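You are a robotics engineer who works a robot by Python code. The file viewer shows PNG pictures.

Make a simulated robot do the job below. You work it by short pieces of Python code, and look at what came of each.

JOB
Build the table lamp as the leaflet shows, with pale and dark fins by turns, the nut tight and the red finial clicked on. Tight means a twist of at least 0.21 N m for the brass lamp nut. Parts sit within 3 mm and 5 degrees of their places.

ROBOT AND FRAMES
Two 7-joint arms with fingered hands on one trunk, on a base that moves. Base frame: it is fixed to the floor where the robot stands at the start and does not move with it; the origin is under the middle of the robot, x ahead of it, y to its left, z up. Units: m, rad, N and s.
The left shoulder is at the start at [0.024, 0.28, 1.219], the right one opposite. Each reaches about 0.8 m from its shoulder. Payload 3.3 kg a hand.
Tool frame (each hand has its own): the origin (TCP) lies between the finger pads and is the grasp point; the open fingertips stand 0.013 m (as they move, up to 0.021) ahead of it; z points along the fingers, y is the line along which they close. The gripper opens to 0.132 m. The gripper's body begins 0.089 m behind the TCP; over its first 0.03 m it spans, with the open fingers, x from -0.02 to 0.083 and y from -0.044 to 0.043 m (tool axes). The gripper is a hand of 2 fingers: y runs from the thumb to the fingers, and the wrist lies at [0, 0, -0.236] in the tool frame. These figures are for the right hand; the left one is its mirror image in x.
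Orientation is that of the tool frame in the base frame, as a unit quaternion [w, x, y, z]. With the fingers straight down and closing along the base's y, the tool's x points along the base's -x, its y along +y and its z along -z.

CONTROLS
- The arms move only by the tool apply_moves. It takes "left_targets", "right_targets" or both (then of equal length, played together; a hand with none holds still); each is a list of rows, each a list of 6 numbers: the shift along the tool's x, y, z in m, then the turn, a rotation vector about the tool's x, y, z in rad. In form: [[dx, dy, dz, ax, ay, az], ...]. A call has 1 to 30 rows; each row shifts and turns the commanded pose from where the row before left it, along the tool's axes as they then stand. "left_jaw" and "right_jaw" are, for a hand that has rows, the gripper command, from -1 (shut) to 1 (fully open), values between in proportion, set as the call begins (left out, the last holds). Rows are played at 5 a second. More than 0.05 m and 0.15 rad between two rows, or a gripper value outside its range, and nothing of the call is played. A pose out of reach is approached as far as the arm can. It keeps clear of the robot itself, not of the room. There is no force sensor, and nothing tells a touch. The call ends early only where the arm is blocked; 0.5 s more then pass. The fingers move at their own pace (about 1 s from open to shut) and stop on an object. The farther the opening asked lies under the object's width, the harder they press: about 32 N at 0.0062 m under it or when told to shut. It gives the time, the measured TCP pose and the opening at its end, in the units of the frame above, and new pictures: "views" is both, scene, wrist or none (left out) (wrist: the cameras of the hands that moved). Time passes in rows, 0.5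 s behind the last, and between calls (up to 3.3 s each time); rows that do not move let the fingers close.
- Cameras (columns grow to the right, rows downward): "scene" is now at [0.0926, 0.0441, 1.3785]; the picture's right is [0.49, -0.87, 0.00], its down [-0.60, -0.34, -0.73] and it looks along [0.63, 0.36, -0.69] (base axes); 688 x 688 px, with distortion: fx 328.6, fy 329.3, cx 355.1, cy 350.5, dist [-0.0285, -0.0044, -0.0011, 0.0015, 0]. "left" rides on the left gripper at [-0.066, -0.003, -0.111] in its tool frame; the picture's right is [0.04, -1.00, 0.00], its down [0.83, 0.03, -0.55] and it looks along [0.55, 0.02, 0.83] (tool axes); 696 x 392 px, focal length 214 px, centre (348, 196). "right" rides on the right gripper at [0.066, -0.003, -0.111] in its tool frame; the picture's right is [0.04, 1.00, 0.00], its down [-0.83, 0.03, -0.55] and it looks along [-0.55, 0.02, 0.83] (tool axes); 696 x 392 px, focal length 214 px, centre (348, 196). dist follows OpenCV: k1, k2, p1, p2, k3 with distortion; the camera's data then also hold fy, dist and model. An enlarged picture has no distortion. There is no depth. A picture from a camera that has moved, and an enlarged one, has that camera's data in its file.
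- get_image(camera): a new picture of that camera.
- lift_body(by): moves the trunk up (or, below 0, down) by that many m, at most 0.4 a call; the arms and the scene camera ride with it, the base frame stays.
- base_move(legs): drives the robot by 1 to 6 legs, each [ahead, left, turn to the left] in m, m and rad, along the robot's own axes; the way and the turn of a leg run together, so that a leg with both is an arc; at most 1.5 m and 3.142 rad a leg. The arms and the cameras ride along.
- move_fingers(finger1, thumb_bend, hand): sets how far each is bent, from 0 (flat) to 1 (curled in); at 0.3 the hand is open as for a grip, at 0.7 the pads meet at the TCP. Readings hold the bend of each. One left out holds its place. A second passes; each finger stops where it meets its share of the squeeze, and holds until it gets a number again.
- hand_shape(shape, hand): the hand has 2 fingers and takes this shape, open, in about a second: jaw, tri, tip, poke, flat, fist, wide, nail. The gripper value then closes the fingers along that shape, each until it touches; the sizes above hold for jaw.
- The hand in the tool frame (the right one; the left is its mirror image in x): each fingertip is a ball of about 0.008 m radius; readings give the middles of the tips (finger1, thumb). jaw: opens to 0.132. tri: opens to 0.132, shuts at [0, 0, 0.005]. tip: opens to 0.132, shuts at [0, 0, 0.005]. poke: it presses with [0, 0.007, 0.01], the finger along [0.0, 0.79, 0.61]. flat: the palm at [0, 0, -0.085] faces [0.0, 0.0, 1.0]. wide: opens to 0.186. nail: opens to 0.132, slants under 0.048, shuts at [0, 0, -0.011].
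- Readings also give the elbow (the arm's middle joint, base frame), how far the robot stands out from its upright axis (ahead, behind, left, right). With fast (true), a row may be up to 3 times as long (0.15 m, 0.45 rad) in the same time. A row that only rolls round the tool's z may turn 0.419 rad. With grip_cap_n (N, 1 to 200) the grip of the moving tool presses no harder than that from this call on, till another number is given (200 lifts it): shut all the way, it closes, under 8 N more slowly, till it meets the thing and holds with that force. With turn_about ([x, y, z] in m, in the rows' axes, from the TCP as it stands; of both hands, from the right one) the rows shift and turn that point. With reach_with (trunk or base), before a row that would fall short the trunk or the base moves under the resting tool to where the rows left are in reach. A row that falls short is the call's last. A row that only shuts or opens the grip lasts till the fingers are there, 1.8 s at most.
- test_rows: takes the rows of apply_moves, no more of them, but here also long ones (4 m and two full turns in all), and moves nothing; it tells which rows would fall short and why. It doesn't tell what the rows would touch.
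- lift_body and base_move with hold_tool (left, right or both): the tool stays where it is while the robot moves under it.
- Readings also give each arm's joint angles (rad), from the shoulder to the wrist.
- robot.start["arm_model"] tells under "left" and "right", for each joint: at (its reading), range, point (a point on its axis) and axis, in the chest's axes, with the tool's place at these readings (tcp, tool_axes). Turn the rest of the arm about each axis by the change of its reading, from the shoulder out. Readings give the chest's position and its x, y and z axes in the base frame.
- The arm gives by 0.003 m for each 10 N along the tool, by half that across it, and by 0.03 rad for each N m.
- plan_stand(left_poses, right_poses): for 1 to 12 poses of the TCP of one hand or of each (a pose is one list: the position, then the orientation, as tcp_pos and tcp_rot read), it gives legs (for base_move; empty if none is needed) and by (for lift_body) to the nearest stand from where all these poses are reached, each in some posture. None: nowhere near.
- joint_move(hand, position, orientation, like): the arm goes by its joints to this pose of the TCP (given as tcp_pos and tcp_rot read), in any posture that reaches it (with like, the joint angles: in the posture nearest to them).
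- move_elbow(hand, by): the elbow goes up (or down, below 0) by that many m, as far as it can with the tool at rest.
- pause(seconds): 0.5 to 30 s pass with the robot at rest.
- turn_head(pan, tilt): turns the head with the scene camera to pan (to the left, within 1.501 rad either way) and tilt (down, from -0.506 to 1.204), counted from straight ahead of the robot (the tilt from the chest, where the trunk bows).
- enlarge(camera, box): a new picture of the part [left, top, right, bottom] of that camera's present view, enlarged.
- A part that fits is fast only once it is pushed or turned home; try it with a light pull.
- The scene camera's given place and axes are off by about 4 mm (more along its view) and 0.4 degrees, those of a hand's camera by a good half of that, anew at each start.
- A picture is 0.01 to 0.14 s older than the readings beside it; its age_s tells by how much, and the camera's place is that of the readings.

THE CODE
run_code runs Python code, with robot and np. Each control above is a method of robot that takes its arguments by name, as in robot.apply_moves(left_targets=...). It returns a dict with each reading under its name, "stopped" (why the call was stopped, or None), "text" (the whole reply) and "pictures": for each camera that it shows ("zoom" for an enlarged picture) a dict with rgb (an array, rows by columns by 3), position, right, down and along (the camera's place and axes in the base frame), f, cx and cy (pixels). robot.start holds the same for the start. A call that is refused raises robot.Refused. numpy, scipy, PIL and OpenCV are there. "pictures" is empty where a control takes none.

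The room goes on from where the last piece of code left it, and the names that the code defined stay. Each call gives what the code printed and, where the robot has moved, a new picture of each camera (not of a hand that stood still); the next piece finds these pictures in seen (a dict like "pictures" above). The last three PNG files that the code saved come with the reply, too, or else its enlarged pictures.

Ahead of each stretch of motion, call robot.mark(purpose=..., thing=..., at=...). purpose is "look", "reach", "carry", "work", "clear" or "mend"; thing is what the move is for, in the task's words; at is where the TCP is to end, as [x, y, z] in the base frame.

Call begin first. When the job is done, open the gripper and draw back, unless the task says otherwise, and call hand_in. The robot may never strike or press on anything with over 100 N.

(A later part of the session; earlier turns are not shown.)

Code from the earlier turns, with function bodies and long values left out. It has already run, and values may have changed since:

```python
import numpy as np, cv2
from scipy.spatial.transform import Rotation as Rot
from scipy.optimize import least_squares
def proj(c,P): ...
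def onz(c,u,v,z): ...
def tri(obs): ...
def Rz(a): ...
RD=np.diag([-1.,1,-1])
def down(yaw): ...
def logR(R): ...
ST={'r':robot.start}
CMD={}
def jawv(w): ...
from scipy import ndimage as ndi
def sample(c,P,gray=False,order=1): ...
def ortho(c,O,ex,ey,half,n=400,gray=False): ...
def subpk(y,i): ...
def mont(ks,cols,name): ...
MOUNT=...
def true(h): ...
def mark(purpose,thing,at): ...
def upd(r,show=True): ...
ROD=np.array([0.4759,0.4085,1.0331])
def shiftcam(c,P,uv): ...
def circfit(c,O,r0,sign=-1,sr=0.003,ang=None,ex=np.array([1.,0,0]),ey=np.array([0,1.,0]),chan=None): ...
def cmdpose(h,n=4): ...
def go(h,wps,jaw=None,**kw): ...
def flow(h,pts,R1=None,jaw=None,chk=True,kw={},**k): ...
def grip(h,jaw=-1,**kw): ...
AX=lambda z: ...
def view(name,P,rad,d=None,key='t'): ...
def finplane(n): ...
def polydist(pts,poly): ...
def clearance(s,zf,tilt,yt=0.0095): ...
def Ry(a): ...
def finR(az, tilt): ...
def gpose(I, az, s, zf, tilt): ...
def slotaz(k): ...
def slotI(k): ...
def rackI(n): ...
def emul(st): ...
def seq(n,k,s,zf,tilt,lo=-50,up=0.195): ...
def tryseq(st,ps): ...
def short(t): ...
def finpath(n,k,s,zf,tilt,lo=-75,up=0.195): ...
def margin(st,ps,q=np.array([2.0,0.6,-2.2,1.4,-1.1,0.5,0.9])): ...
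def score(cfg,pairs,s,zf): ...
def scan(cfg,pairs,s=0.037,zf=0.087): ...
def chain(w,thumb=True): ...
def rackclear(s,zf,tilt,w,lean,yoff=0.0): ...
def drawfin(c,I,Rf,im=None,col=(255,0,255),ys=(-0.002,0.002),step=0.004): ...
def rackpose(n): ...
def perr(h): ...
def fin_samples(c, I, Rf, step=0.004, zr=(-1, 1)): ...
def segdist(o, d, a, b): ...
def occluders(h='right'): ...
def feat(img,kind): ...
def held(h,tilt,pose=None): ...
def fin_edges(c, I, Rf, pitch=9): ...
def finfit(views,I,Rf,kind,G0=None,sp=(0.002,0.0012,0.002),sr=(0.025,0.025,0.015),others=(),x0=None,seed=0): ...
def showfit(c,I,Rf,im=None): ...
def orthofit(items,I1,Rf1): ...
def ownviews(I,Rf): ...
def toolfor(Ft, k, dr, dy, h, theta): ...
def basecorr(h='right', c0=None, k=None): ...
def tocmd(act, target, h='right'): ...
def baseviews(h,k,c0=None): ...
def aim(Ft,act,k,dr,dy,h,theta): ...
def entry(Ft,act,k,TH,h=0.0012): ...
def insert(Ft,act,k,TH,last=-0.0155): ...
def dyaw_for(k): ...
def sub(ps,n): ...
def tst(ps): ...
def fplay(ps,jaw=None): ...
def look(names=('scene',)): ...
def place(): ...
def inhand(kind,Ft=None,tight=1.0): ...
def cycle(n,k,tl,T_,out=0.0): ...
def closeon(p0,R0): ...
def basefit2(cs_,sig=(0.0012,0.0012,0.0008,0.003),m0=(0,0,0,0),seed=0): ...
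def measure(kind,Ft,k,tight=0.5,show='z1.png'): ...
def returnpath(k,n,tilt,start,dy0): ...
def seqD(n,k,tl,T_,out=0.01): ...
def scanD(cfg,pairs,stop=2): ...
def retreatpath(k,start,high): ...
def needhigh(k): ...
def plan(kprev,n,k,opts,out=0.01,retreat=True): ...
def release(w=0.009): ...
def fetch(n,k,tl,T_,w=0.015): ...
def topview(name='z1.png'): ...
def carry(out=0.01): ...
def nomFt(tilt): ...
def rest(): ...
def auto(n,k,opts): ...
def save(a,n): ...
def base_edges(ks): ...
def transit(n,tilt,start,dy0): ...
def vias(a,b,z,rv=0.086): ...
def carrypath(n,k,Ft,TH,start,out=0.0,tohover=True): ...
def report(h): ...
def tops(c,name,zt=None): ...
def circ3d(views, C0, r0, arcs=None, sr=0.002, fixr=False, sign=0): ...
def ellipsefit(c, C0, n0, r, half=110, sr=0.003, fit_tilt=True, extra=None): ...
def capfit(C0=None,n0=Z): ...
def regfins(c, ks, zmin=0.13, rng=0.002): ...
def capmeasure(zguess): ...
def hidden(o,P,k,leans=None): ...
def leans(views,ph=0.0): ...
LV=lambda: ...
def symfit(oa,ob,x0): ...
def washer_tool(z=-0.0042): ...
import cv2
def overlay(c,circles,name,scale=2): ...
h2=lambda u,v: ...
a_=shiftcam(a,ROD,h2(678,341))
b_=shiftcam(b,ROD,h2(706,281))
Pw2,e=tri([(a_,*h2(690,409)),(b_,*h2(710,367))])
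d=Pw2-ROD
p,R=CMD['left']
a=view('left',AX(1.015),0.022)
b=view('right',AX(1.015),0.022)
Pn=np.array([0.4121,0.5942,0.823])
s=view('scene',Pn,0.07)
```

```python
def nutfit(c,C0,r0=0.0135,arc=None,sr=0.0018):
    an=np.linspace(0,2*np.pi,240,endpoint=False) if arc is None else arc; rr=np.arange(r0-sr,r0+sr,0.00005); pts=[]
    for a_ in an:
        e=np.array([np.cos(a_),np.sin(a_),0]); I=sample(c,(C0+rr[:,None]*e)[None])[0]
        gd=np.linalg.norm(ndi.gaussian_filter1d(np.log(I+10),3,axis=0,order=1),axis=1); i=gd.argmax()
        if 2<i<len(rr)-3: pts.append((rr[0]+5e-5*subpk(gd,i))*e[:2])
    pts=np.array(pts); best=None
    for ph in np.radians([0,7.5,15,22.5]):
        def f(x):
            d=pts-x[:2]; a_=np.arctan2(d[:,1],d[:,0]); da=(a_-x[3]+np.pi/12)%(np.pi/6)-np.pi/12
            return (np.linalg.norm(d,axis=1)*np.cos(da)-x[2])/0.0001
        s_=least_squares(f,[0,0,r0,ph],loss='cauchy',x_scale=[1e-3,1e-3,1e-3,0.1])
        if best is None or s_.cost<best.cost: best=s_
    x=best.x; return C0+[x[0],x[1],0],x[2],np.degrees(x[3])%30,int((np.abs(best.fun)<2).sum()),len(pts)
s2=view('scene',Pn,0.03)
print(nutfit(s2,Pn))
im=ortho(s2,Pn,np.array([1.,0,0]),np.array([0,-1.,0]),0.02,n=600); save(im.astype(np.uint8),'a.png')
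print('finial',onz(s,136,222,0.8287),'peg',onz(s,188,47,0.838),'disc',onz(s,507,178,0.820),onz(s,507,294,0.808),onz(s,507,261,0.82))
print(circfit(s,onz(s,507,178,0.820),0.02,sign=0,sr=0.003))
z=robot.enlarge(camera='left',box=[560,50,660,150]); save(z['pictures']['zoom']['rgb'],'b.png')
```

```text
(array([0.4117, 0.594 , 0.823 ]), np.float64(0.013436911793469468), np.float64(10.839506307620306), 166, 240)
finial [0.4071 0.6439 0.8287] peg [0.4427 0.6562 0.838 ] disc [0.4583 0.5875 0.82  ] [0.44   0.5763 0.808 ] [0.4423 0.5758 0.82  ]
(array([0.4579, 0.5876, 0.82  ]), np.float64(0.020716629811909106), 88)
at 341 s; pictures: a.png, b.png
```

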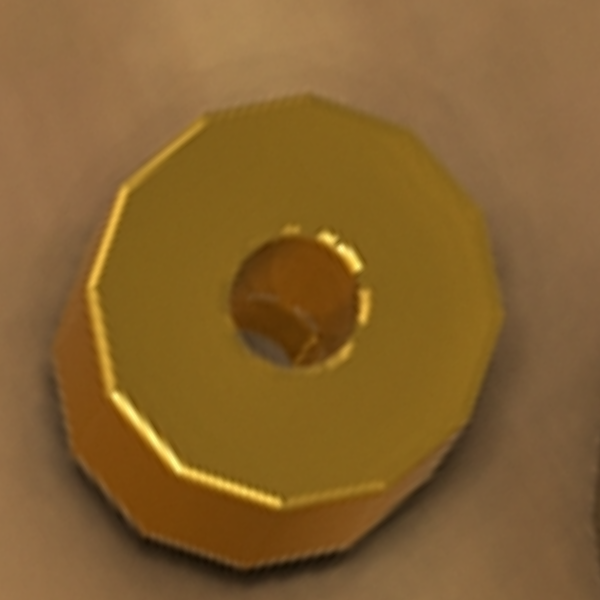

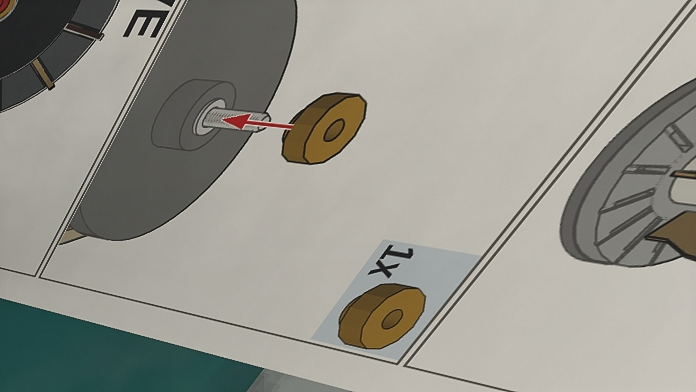

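```python
Pn=np.array([0.4119,0.5939,0.823])
mark('reach','brass lamp nut',Pn)
r=robot.hand_shape(shape='jaw',hand='left'); upd(r,'left')
p0,R0=cmdpose('left'); print((p0-CMD['left'][0])*1000, logR(R0@CMD['left'][1].T)*1000)
CMD['left']=(p0,R0)
YN=np.radians(131)
flow('left',[[Pn[0]+0.005,Pn[1]-0.015,1.06],[Pn[0],Pn[1],0.90],[Pn[0],Pn[1],0.845]],R1=down(YN),jaw=jawv(0.040),rad=0.11,v0=0.015,v1=0.005)
pt,Rt=true('left'); print(pt,ST['r']['left_fingertips'])
a=view('left',Pn,0.03); save(a['rgb'],'a.png')
f=nutfit(a,Pn); print(f,(Rt.T@(f[0]-pt)*1000).round(1))
b=view('scene',Pn+[0,0,0.005],0.05); save(b['rgb'],'b.png')
```

```text
t 342.0 l [0.4751 0.406  1.0651] w 0.1264 q [ 1.92 -0.08 -1.91  1.57 -1.21  0.35  0.15]
[-0.7288 -0.5364  0.225 ] [-0.1927  0.0609  0.205 ]
t 345.5 l [0.4107 0.5935 0.8453] w 0.039 q [ 1.43  0.42 -2.17  1.58 -0.91 -0.14 -0.04]
   err [ 0.  -0.7  0.8] [-1.2 -0.4  0.3] tips [[27.7, 4.8], [-29.4, 4.4]]
[0.4119 0.5932 0.8458] [[0.0005, 0.0277, 0.0048], [0.0005, -0.0294, 0.0044]]
(array([0.413, 0.594, 0.823]), np.float64(0.01344523284497117), np.float64(11.24877012378413), 181, 239) [ 0.2 -1.3 22.8]
at 345 s; pictures: scene, left, a.png, b.png
```

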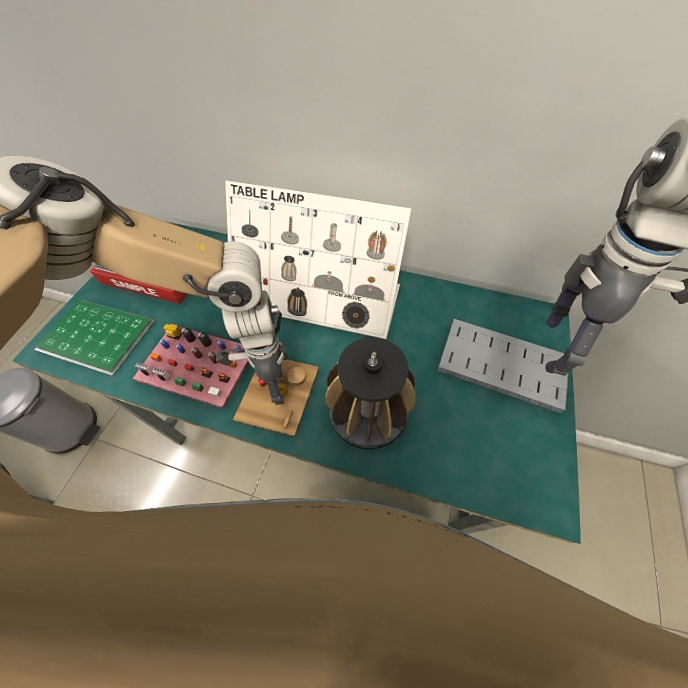

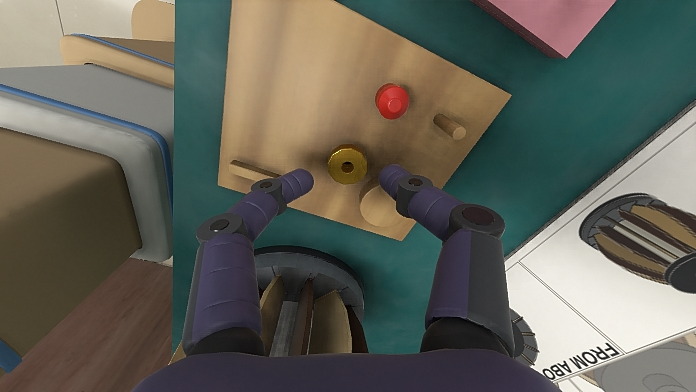

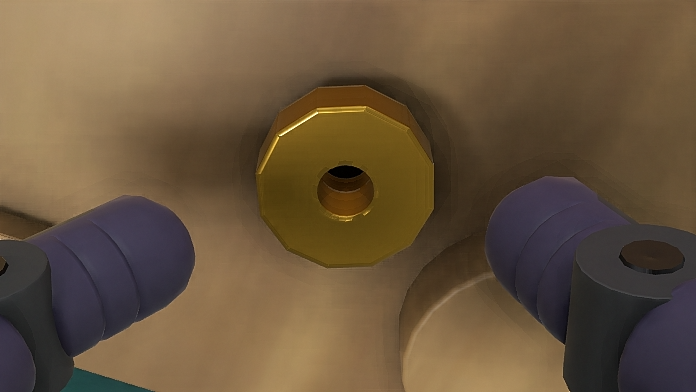

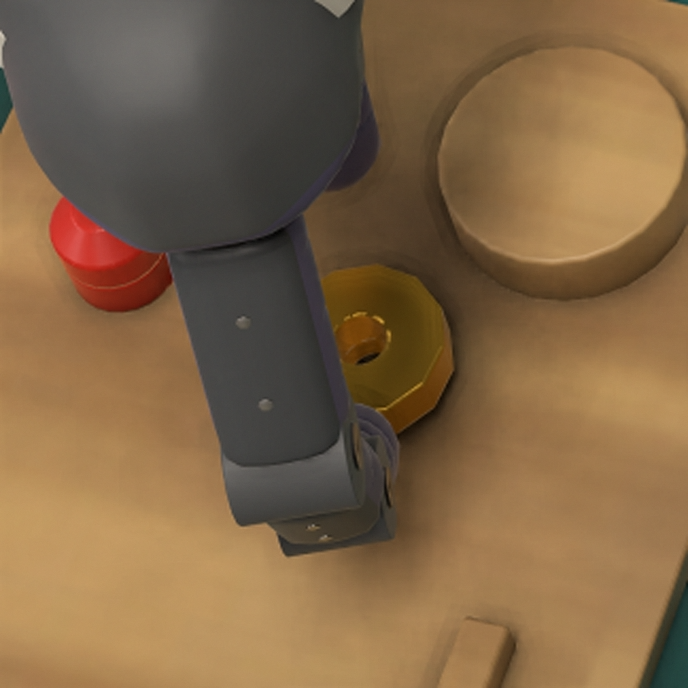

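```python
p,R=CMD['left']
flow('left',[p+R@[0.0002,-0.0009,0.0228]],vmax=0.008,v0=0.005,v1=0.003)
pt,Rt=true('left'); print(pt,ST['r']['left_fingertips'])
a=view('left',Pn,0.022); save(a['rgb'],'a.png')
f=nutfit(a,Pn); print(f,(Rt.T@(f[0]-pt)*1000).round(1))
```

```text
t 346.7 l [0.4127 0.594  0.8231] w 0.0393 q [ 1.37  0.39 -2.19  1.48 -0.86 -0.14 -0.09]
   err [-0.4 -1.4  0.6] [-0.  -0.3  0.9] tips [[27.7, 4.8], [-29.4, 4.4]]
[0.4123 0.5929 0.8228] [[0.0005, 0.0277, 0.0048], [0.0005, -0.0294, 0.0044]]
(array([0.4114, 0.5933, 0.823 ]), np.float64(0.013461762857672671), np.float64(11.01461602704716), 169, 240) [-0.9  0.5 -0.2]
at 347 s; pictures: scene, left, a.png
```

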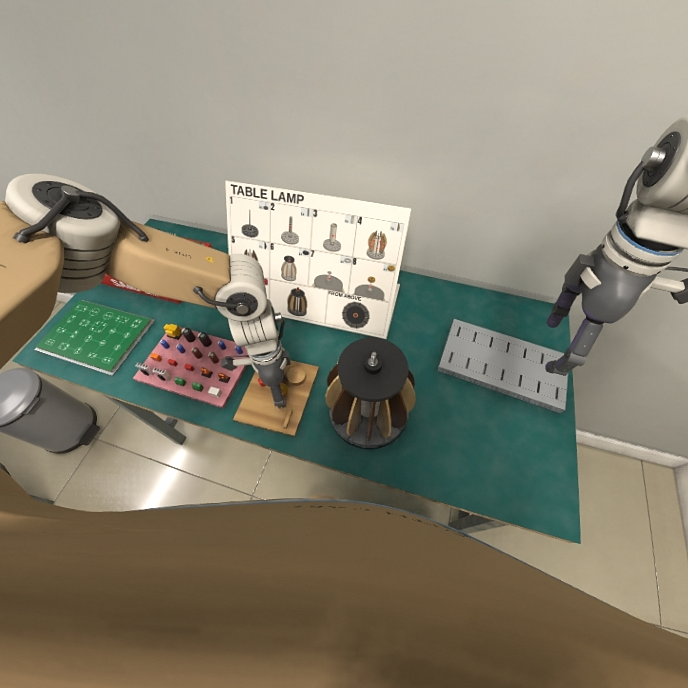

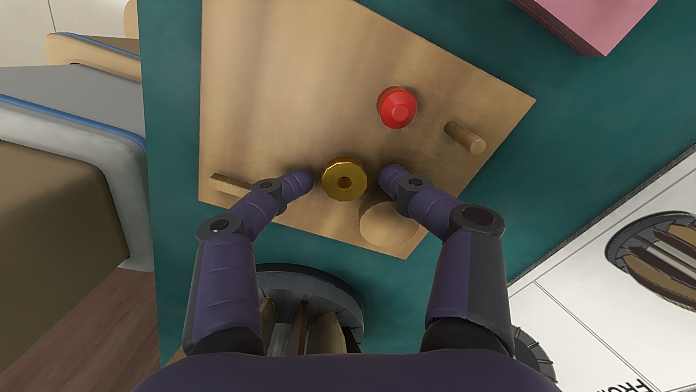

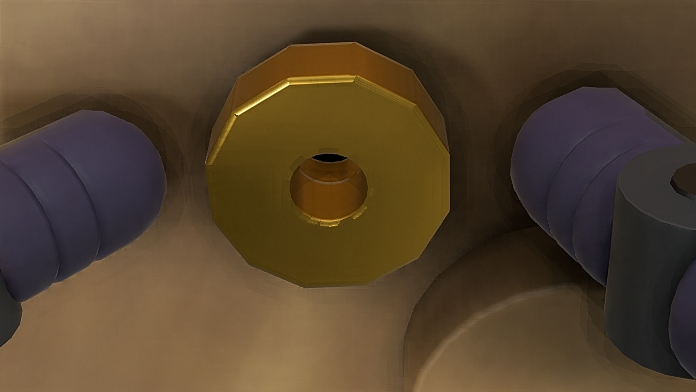

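```python
p,R=CMD['left']
go('left',[(p+R@[-0.0008,0.0006,0],None,dict(n=1))])
grip('left',jaw=-1,grip_cap_n=20)
pt,Rt=true('left'); print(pt,ST['r']['left_fingertips'],ST['r']['left_gripper_width'])
a=view('left',Pn,0.022); save(a['rgb'],'a.png')
f=nutfit(a,Pn); print(f,(Rt.T@(f[0]-pt)*1000).round(1))
```

```text
t 347.1 l [0.412  0.5941 0.8229] w 0.0393 q [ 1.37  0.4  -2.19  1.49 -0.86 -0.14 -0.09]
   err [ 0.8 -0.6  1.4] [ 0.3 -0.4  0.7] tips [[27.7, 4.8], [-29.4, 4.4]]
t 347.8 l [0.412  0.5945 0.8231] w 0.0245 q [ 1.37  0.4  -2.19  1.49 -0.86 -0.15 -0.09]
   err [ 0.9 -0.2  1.6] [ 0.3 -0.   0.9] tips [[21.0, 4.5], [-19.6, 4.4]]
[0.4126 0.5943 0.8238] [[0.0, 0.021, 0.0045], [0.0003, -0.0196, 0.0044]] 0.0245
(array([0.4129, 0.5934, 0.823 ]), np.float64(0.013574546796275191), np.float64(11.041585954710195), 183, 239) [0.9 0.4 0.8]
at 348 s; pictures: scene, left, a.png
```

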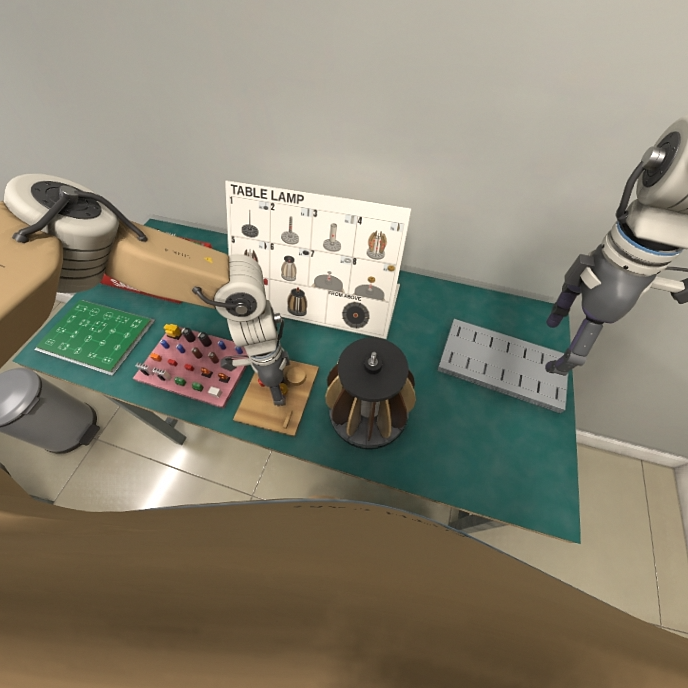

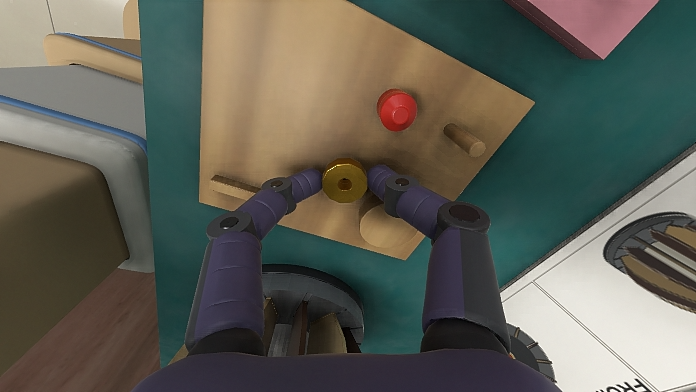

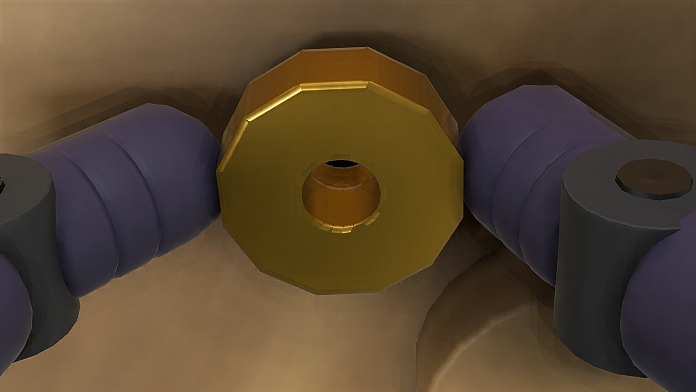

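```python
def nut_tool(z0=0.0,show=None):
    pt,Rt=true('left'); z=z0
    a=view('left',pt+Rt@[0,0,z0],0.022)
    # camera expressed in a z-up copy of the tool frame
    F=Rt@RD.T; c=dict(a); c['position']=F.T@(a['position']-pt)
    for k in ('right','down','along'): c[k]=F.T@a[k]
    C=np.array([0,0,-z])
    for it in range(3):
        C,r_,ph,n1,n2=nutfit(c,C); o=c['position']; C=o+(C-o)*0.01345/r_
    if show: save(a['rgb'],show)
    return RD.T@C,ph,n1
print(nut_tool())
mark('carry','brass lamp nut',[ROD[0],ROD[1],1.047])
p,R=CMD['left']; YS=np.radians(265)
goal=np.array([ROD[0],ROD[1],1.0555])
flow('left',[[p[0],p[1],0.90],[p[0]+0.008,p[1]-0.02,1.085],[goal[0]-0.008,goal[1]+0.025,1.095],goal],R1=down(YS),dyaw=YS-YN,rad=0.08,rot=(0.06,0.92),v0=0.006,v1=0.004)
print(nut_tool(show='a.png'))
b=view('right',ROD+[0,0,0.005],0.03); save(b['rgb'],'b.png')
c=view('scene',ROD+[0,0,0.005],0.035); save(c['rgb'],'c.png')
print([l for l in ST['r']['text'].split('\n') if 'allow' in l])
```

```text
(array([ 0.0003,  0.0004, -0.0002]), np.float64(0.15936398960012738), 180)
t 353.0 l [0.4761 0.4086 1.0563] w 0.0215 q [ 1.87 -0.07 -1.87  1.56 -1.25  0.29  2.77]
   err [ 0.4 -0.4  1.4] [0.2 0.1 0.8] tips [[19.1, 4.2], [-16.8, 4.3]]
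(array([0.0012, 0.0018, 0.0005]), np.float64(26.48049303661811), 142)
["left joints allow a turn about the tool's z of: [3.142, -0.175]"]
at 353 s; pictures: scene, left, a.png, b.png, c.png
```

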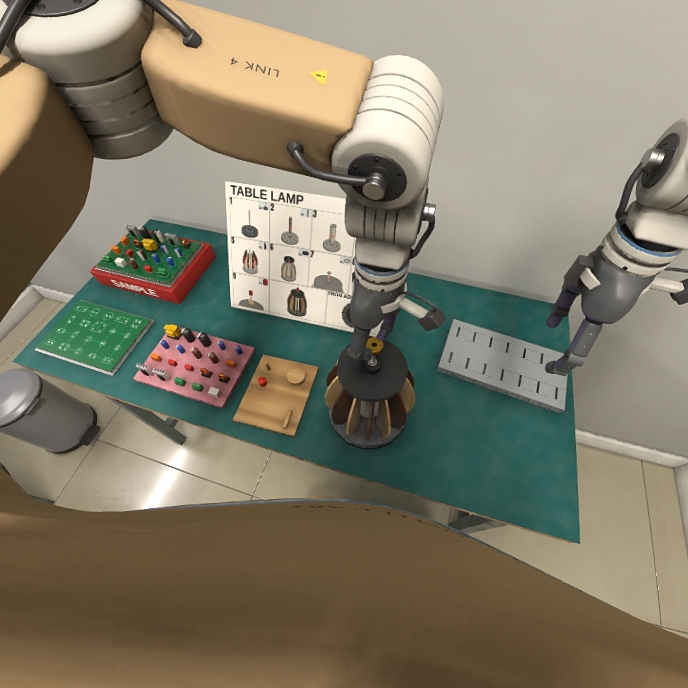

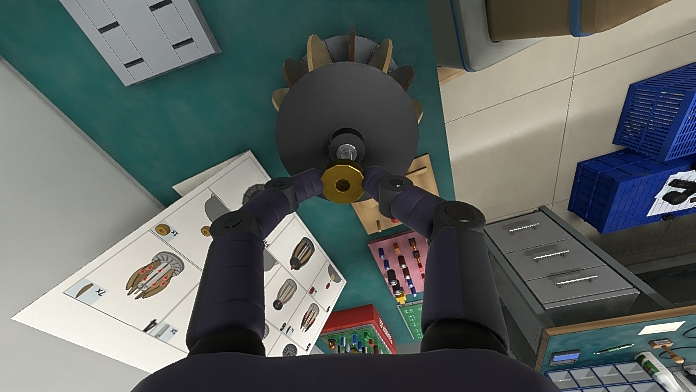

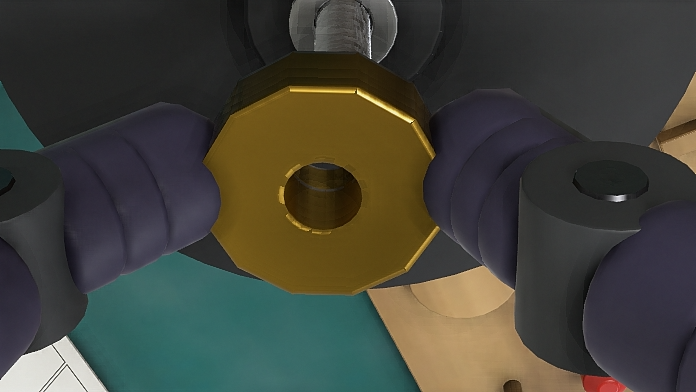

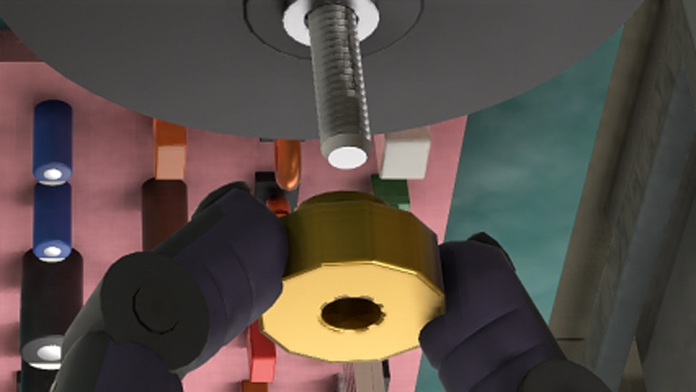

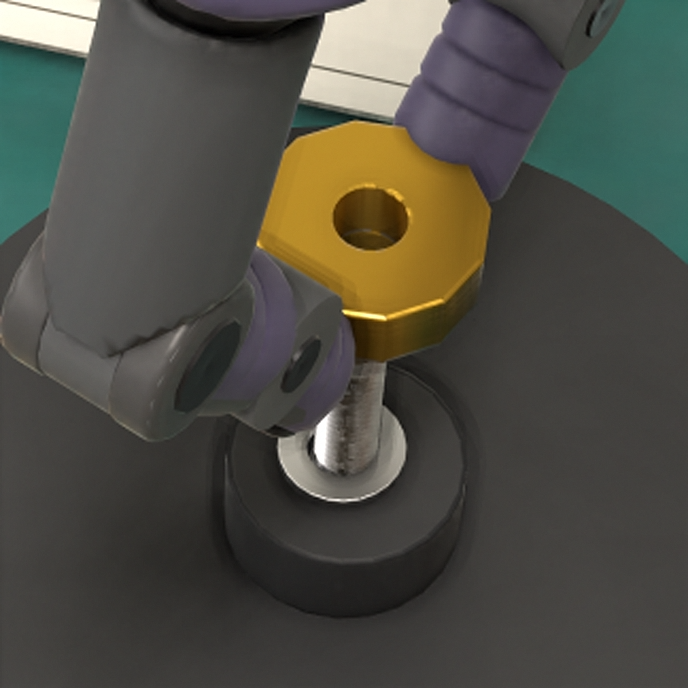

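```python
def nutedges(C,Rn,ap=0.01345,hh=0.0105,side=None):
    pts=[];tan=[];kind=[]
    for k in range(12):
        a_=k*np.pi/6; n=np.array([np.cos(a_),np.sin(a_),0]); t=np.array([-np.sin(a_),np.cos(a_),0])
        for s_ in (-0.0024,-0.0012,0,0.0012,0.0024):
            pts.append(n*ap+t*s_); tan.append(t); kind.append(0)
            if side is not None and (Rn@n)@(side-C)/np.linalg.norm((side-C)[:2])>0.45:
                pts.append(n*ap+t*s_-[0,0,hh]); tan.append(t); kind.append(1)
    return np.array(pts),np.array(tan),np.array(kind)
def edgeobs(c,P,Tn,sr):
    uv=proj(c,P); uv2=proj(c,P+Tn*1e-4); t=uv2-uv; t/=np.linalg.norm(t,axis=1)[:,None]; n=np.c_[-t[:,1],t[:,0]]
    d=np.mean((P-c['position'])@c['along']); px=c['f']/d; ss=np.linspace(-sr,sr,41)*px
    L=np.log(c['rgb'].astype(float)+12); out=[]
    for i in range(len(P)):
        q=uv[i]+ss[:,None]*n[i]
        I=np.mean([np.stack([ndi.map_coordinates(L[...,ch],[q[:,1]+o*t[i,1],q[:,0]+o*t[i,0]],order=1,mode='nearest') for ch in range(3)],1) for o in (-1.5,0,1.5)],0)
        gd=np.linalg.norm(ndi.gaussian_filter1d(I,1.2,axis=0,order=1),axis=1); j=gd.argmax()
        if 1<j<39 and gd[j]>0.01: out.append((i,uv[i]+n[i]*np.interp(subpk(gd,j),np.arange(41),ss),n[i],px))
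    return out
def nutpose(views,C,Rn,srs=(0.0015,0.0008,0.0005),freecam=True,hh=0.0105,bottom=False):
    sh=np.zeros((len(views),3))
    for sr in srs:
        obs=[]
        for vi,c in enumerate(views):
            M,Tn,kd=nutedges(C,Rn,hh=hh,side=c['position'] if bottom else None)
            o=edgeobs(c,C+sh[vi]+M@Rn.T,Tn@Rn.T,sr)
            obs.append((M[[x[0] for x in o]],np.array([x[1] for x in o]),np.array([x[2] for x in o]),o[0][3]))
        def f(x):
            R_=Rot.from_rotvec(x[3:6]).as_matrix()@Rn; res=[]
            for vi,(M,uv,n,px) in enumerate(obs):
                res.append(((proj(views[vi],C+x[:3]+x[6+3*vi:9+3*vi]+M@R_.T)-uv)*n).sum(1)/px/0.0001)
            return np.r_[np.concatenate(res),x[6:]/(0.0007 if freecam else 1e-5)]
        s_=least_squares(f,np.r_[np.zeros(6),sh.ravel()],loss='cauchy',x_scale=np.r_[[1e-3]*3,[0.05]*3,[1e-3]*sh.size])
        C=C+s_.x[:3]; Rn=Rot.from_rotvec(s_.x[3:6]).as_matrix()@Rn; sh=s_.x[6:].reshape(-1,3)
    return C,Rn,sh,int((np.abs(s_.fun)<2).sum()),len(s_.fun)
def nutdraw(views,C,Rn,sh,name,extra=[]):
    ims=[]
    for vi,c in enumerate(views):
        im=np.ascontiguousarray(c['rgb']).copy(); M,_,_=nutedges(C,Rn,side=c['position'])
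        for u,v in proj(c,C+sh[vi]+M@Rn.T): cv2.circle(im,(int(round(u)),int(round(v))),1,(0,255,0),-1)
        for Cc,r_ in extra:
            an=np.linspace(0,2*np.pi,24,endpoint=False)
            for u,v in proj(c,np.array(Cc)+r_*np.c_[np.cos(an),np.sin(an),0*an]): cv2.circle(im,(int(round(u)),int(round(v))),1,(255,0,0),-1)
        ims.append(im)
    mont(ims,2,name)
pt,Rt=true('left')
a=view('left',pt+[0,0,-0.012],0.028); b=view('right',ROD+[0,0,0.008],0.024); c=view('scene',ROD+[0,0,0.005],0.03)
C0=pt+Rt@[0.0012,0.0018,0.0005]; Rn0=Rz(YS+np.radians(26.5))
b0=shiftcam(b,ROD,proj(view('right',ROD+[0,0,0.008],0.024),onz(view('right',ROD+[0,0,0.005],0.03),347.5,157,ROD[2]))[0])
C,Rn,sh,n1,n2=nutpose([a,b0,c],C0,Rn0,srs=(0.002,0.0012,0.0007,0.0005))
print((C-ROD)*1000,'axis',Rn[:,2],'in tool',Rt.T@Rn[:,2],sh*1000,n1,n2)
nutdraw([a,b0,c],C,Rn,sh,'a.png',extra=[(ROD,0.003),(AX(1.0076),0.008)])
```

```text
[ 1.5568  0.1163 24.452 ] axis [ 0.0032 -0.0013  1.    ] in tool [ 0.0012  0.0056 -1.    ] [[ 0.4453 -0.0472 -0.1959]
 [-2.0993  5.8948 -3.7419]
 [-0.1096 -0.035   0.4183]] 131 161
at 353 s; pictures: a.png
```

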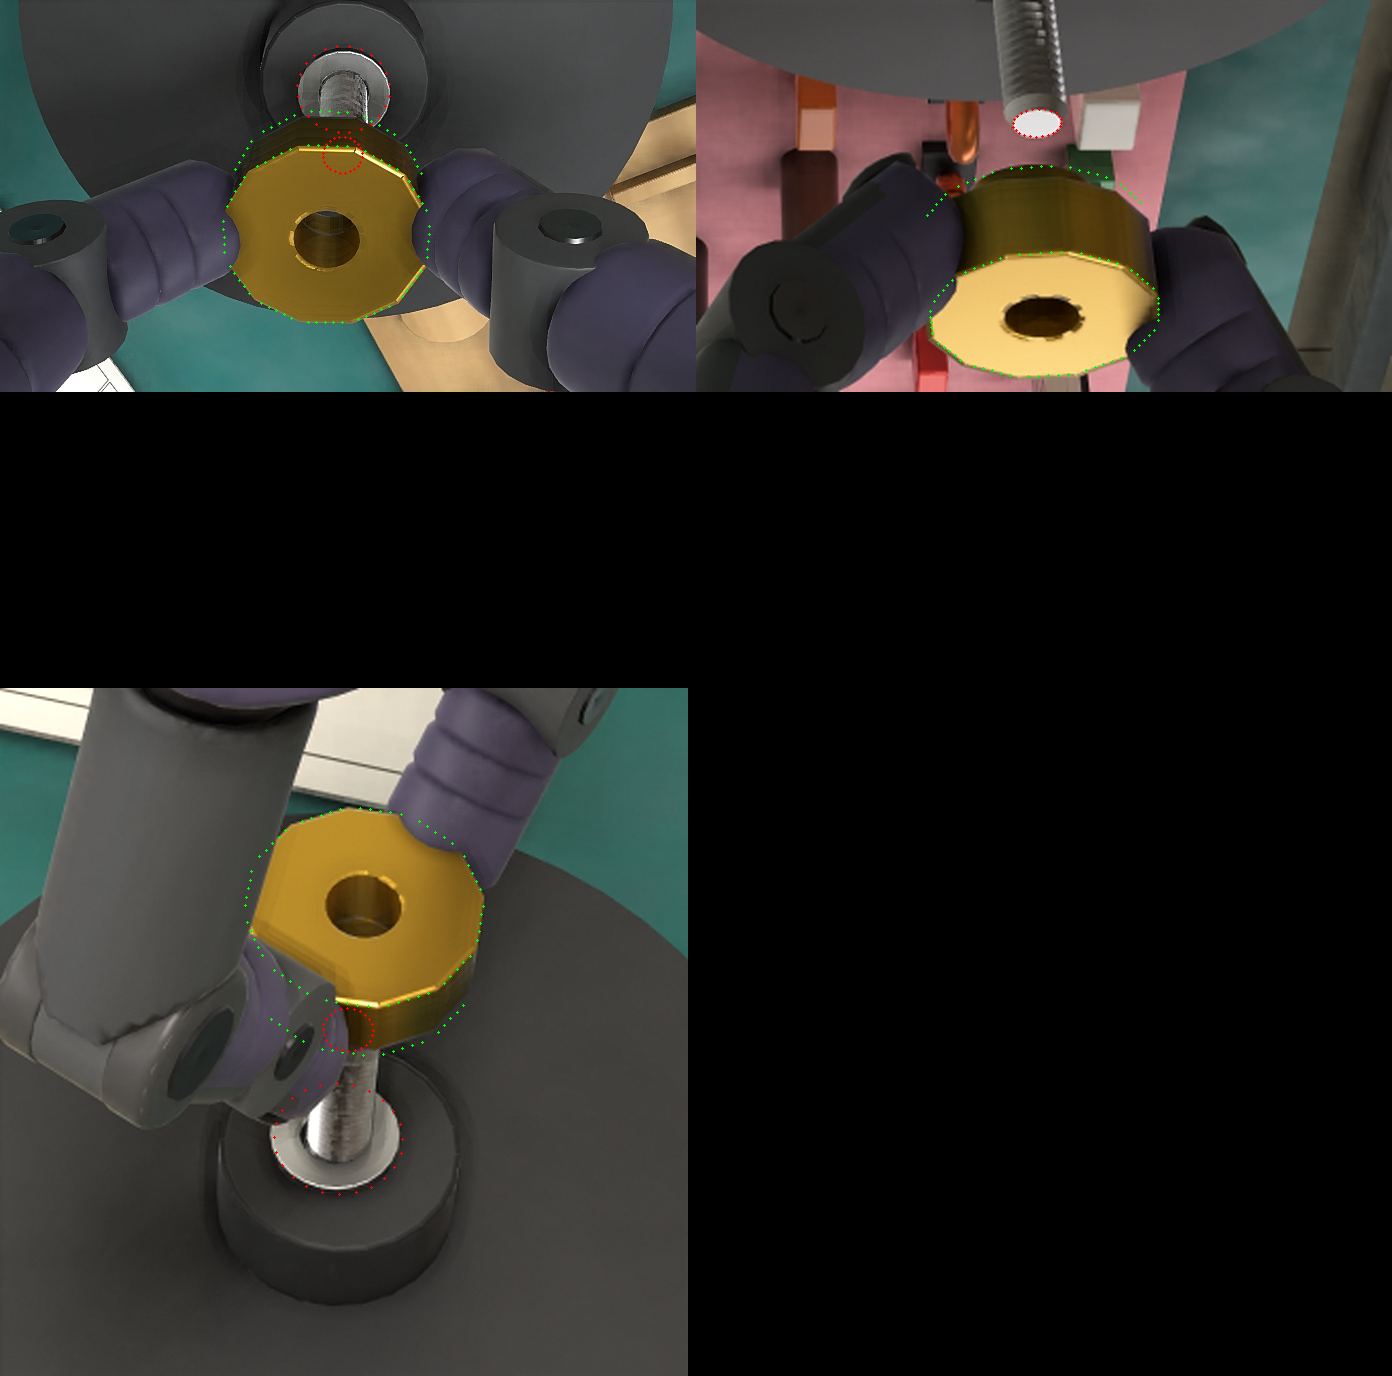

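```python
p,R=CMD['left']
go('left',[(p+[-0.0014,-0.0001,-0.004],None,dict(n=2)),(p+[-0.0014,-0.0001,-0.008],None,dict(n=2))])
RTR=onz(view('right',ROD+[0,0,0.005],0.03),347.5,157,ROD[2])
def three(z,C0,Rn0,name='a.png',use=(0,1,2),srs=(0.002,0.0012,0.0007,0.0005)):
    a=view('left',AX(z-0.01),0.028); b=view('right',AX(z-0.012),0.024); c=view('scene',AX(z-0.015),0.03)
    b0=shiftcam(b,ROD,proj(b,RTR)[0]); V=[[a,b0,c][i] for i in use]
    C,Rn,sh,n1,n2=nutpose(V,C0,Rn0,srs=srs)
    print('nut-ROD',((C-ROD)*1000).round(2),'axis',Rn[:,2].round(4),'phase',round(np.degrees(np.arctan2(Rn[1,0],Rn[0,0]))%30,1),(sh*1000).round(1).tolist(),n1,n2)
    if name: nutdraw(V,C,Rn,sh,name,extra=[(ROD,0.003),(AX(1.0087),0.008)])
    return C,Rn
C,Rn=three(1.05,C+[-0.0014,-0.0001,-0.008],Rn)
pt,Rt=true('left'); print(Rt.T@(C-pt)*1000)
```

```text
t 354.2 l [0.4745 0.4087 1.0471] w 0.0216 q [ 1.85 -0.07 -1.88  1.56 -1.25  0.27  2.77]
   err [0.6 0.1 0.3] [ 0.   0.3 -0.4] tips [[19.1, 4.2], [-16.8, 4.3]]
nut-ROD [-0.91  0.13 15.79] axis [ 0.0098 -0.0011  1.    ] phase 20.8 [[1.7, 0.2, -0.3], [-0.9, 6.1, -4.8], [0.1, -0.4, 1.0]] 130 153
[ 0.1331 -0.1507 -1.1105]
at 354 s; pictures: scene, left, a.png
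```

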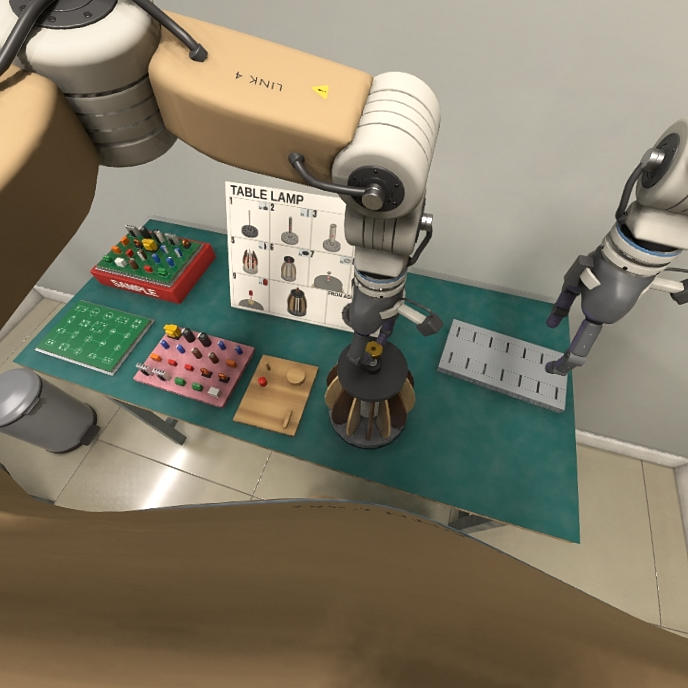

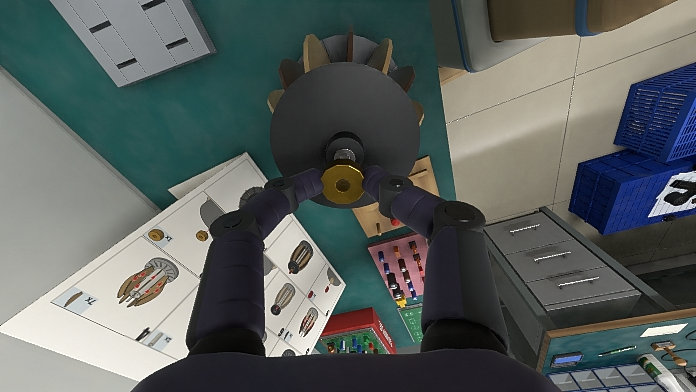

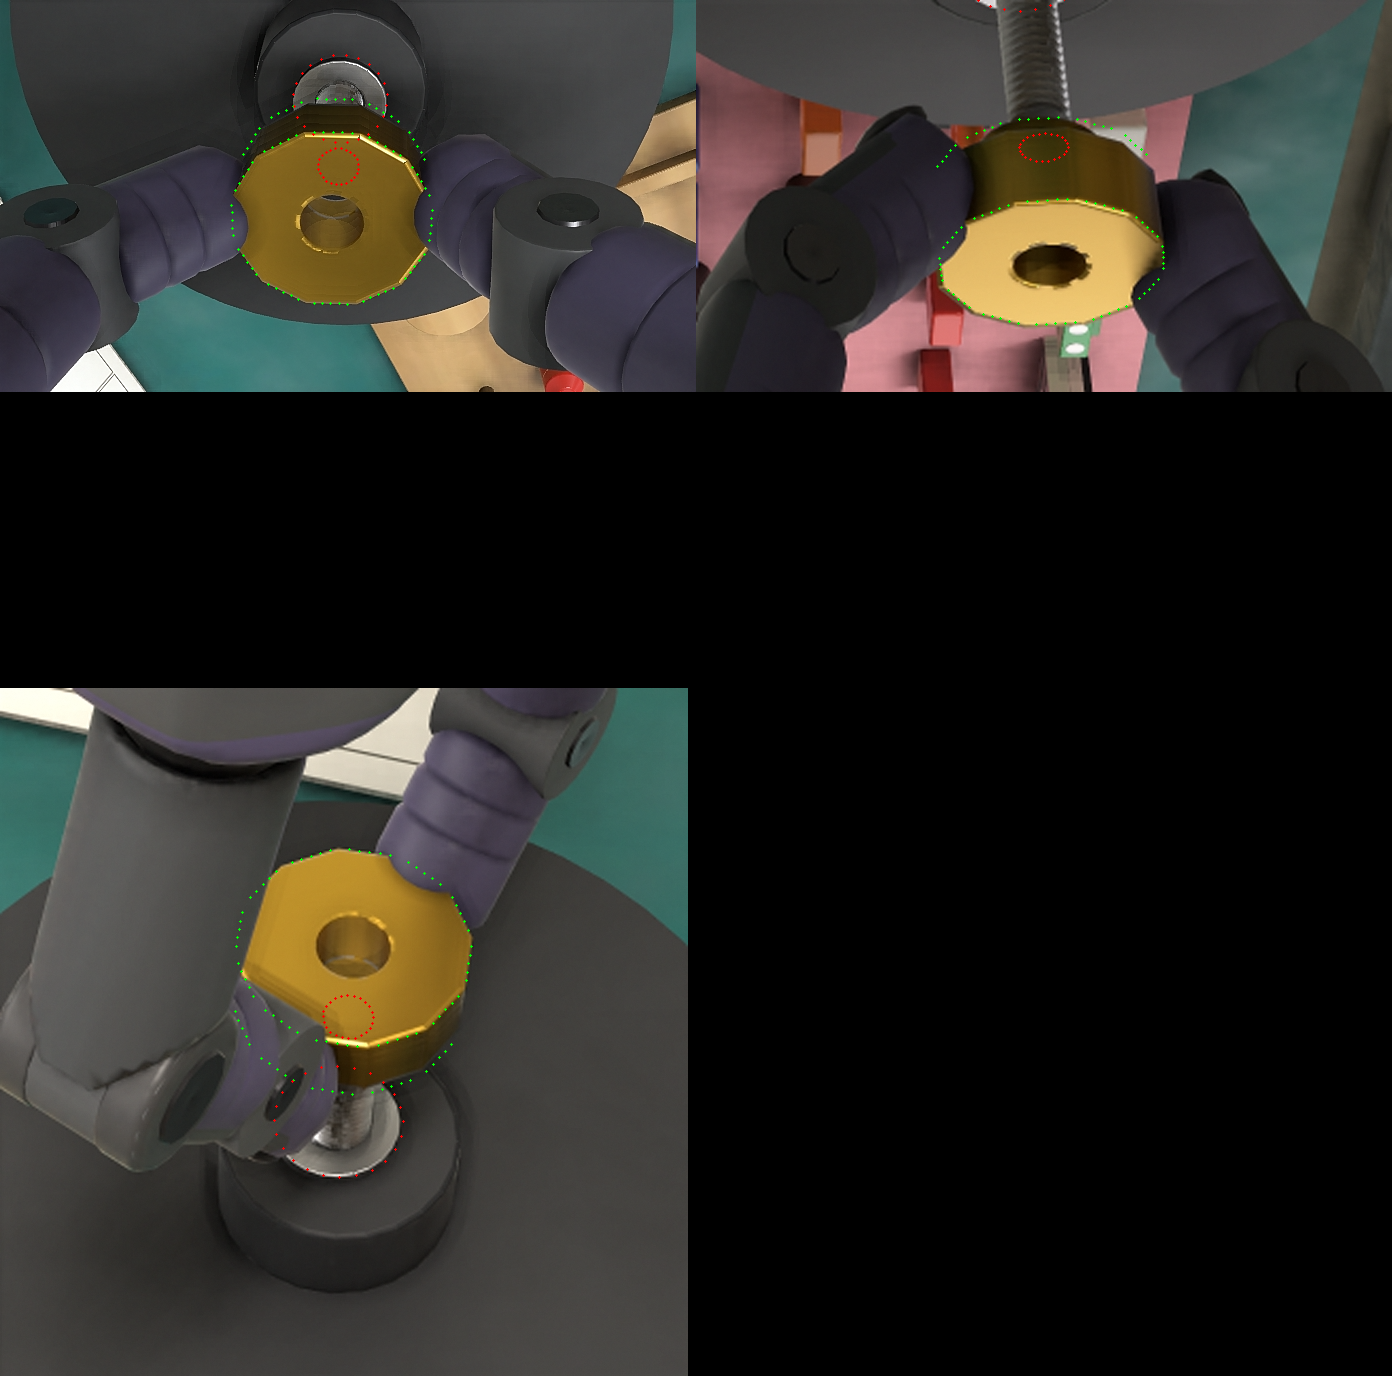

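```python
def three(z,C0,Rn0,name='a.png',srs=(0.002,0.0012,0.0007,0.0005),use=(0,1,2)):
    a=view('left',AX(z-0.01),0.028); b=view('right',AX(z-0.012),0.024); c=view('scene',AX(z-0.015),0.03)
    a['position']=a['position']-[0,0,0.0012]
    b0=shiftcam(b,ROD,proj(b,RTR)[0]); V=[[a,b0,c][i] for i in use]
    C,Rn,sh,n1,n2=nutpose(V,C0,Rn0,srs=srs)
    Ct,res=tri([(v,*proj(v,C+s_)[0]) for v,s_ in zip(V,sh)])
    print('nut-ROD',((Ct-ROD)*1000).round(2),res,'axis',Rn[:,2].round(4),'phase',round(np.degrees(np.arctan2(Rn[1,0],Rn[0,0]))%30,1),n1,n2)
    if name: nutdraw(V,C,Rn,sh,name,extra=[(ROD,0.003),(AX(1.0087),0.008)])
    return Ct,Rn
C,Rn=three(1.05,ROD+[0.0005,0,0.015],Rn,name=None)
p,R=CMD['left']
go('left',[(p+[-0.0004,-0.0001,-0.0035],None,dict(n=3))])
C,Rn=three(1.046,C+[-0.0004,0,-0.003],Rn)
print(nut_tool())
```

```text
nut-ROD [ 0.61  0.33 14.56] [0.0002, 0.0001, 0.0001] axis [0.0101 0.0002 0.9999] phase 20.9 134 158
t 355.1 l [0.474  0.408  1.0437] w 0.0216 q [ 1.84 -0.07 -1.88  1.57 -1.24  0.26  2.78]
   err [0.9 0.6 2.4] [-0.1 -0.3 -0.3] tips [[19.1, 4.2], [-16.8, 4.3]]
nut-ROD [ 0.11  0.59 12.11] [0.0008, 0.0004, 0.0004] axis [ 0.005 -0.     1.   ] phase 21.2 129 157
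(array([ 0.0007,  0.0015, -0.0005]), np.float64(26.11661561730782), 150)
at 355 s; pictures: scene, a.png
```

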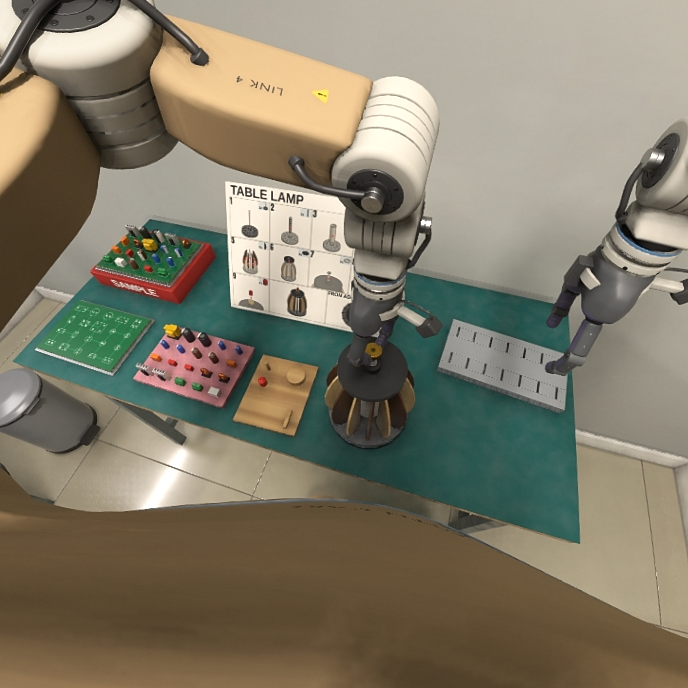

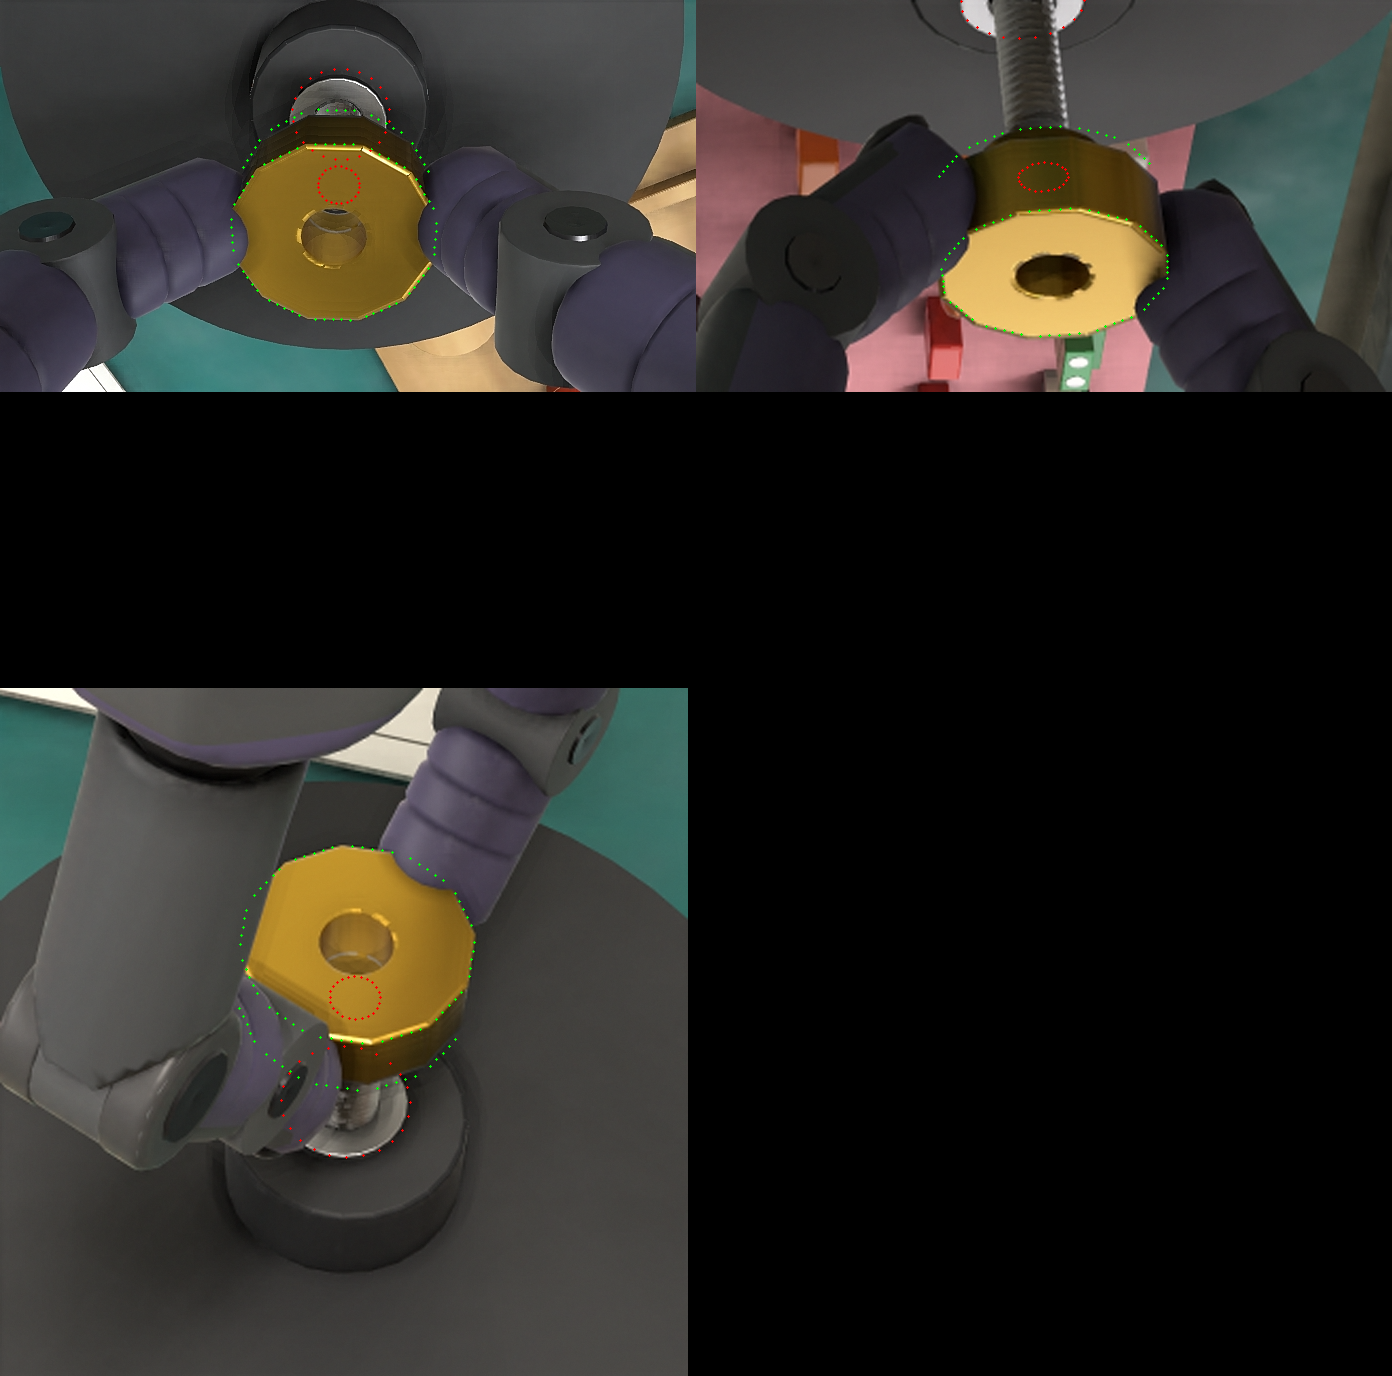

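```python
def nut_ray(z=-0.0002):
    Ct,ph,n=nut_tool(); o=MOUNT['left'][0]; return (o+(Ct-o)*(z-o[2])/(Ct[2]-o[2])*1)*1000,round(Ct[2]*1000,2),round(ph,1),n
print(nut_ray())
p,R=CMD['left']
go('left',[(p+[0,-0.0001,-0.004],None,dict(n=3))])
C,Rn=three(1.043,C+[0,0,-0.002],Rn,srs=(0.003,0.002,0.0012,0.0007,0.0005))
print(nut_ray())
```

```text
(array([ 0.9331,  1.5589, -0.2   ]), np.float64(-0.53), np.float64(26.1), 151)
t 356.1 l [0.4736 0.4088 1.0385] w 0.0216 q [ 1.84 -0.07 -1.91  1.57 -1.21  0.26  2.78]
   err [-0.   1.  -0.7] [-0.5  0.6 -1.5] tips [[19.1, 4.2], [-16.8, 4.3]]
nut-ROD [-0.03  0.37  7.78] [0.0006, 0.0002, 0.0004] axis [0.01   0.0099 0.9999] phase 20.8 131 155
(array([ 0.8975,  1.5697, -0.2   ]), np.float64(-0.03), np.float64(26.1), 156)
at 356 s; pictures: scene, left, a.png
```

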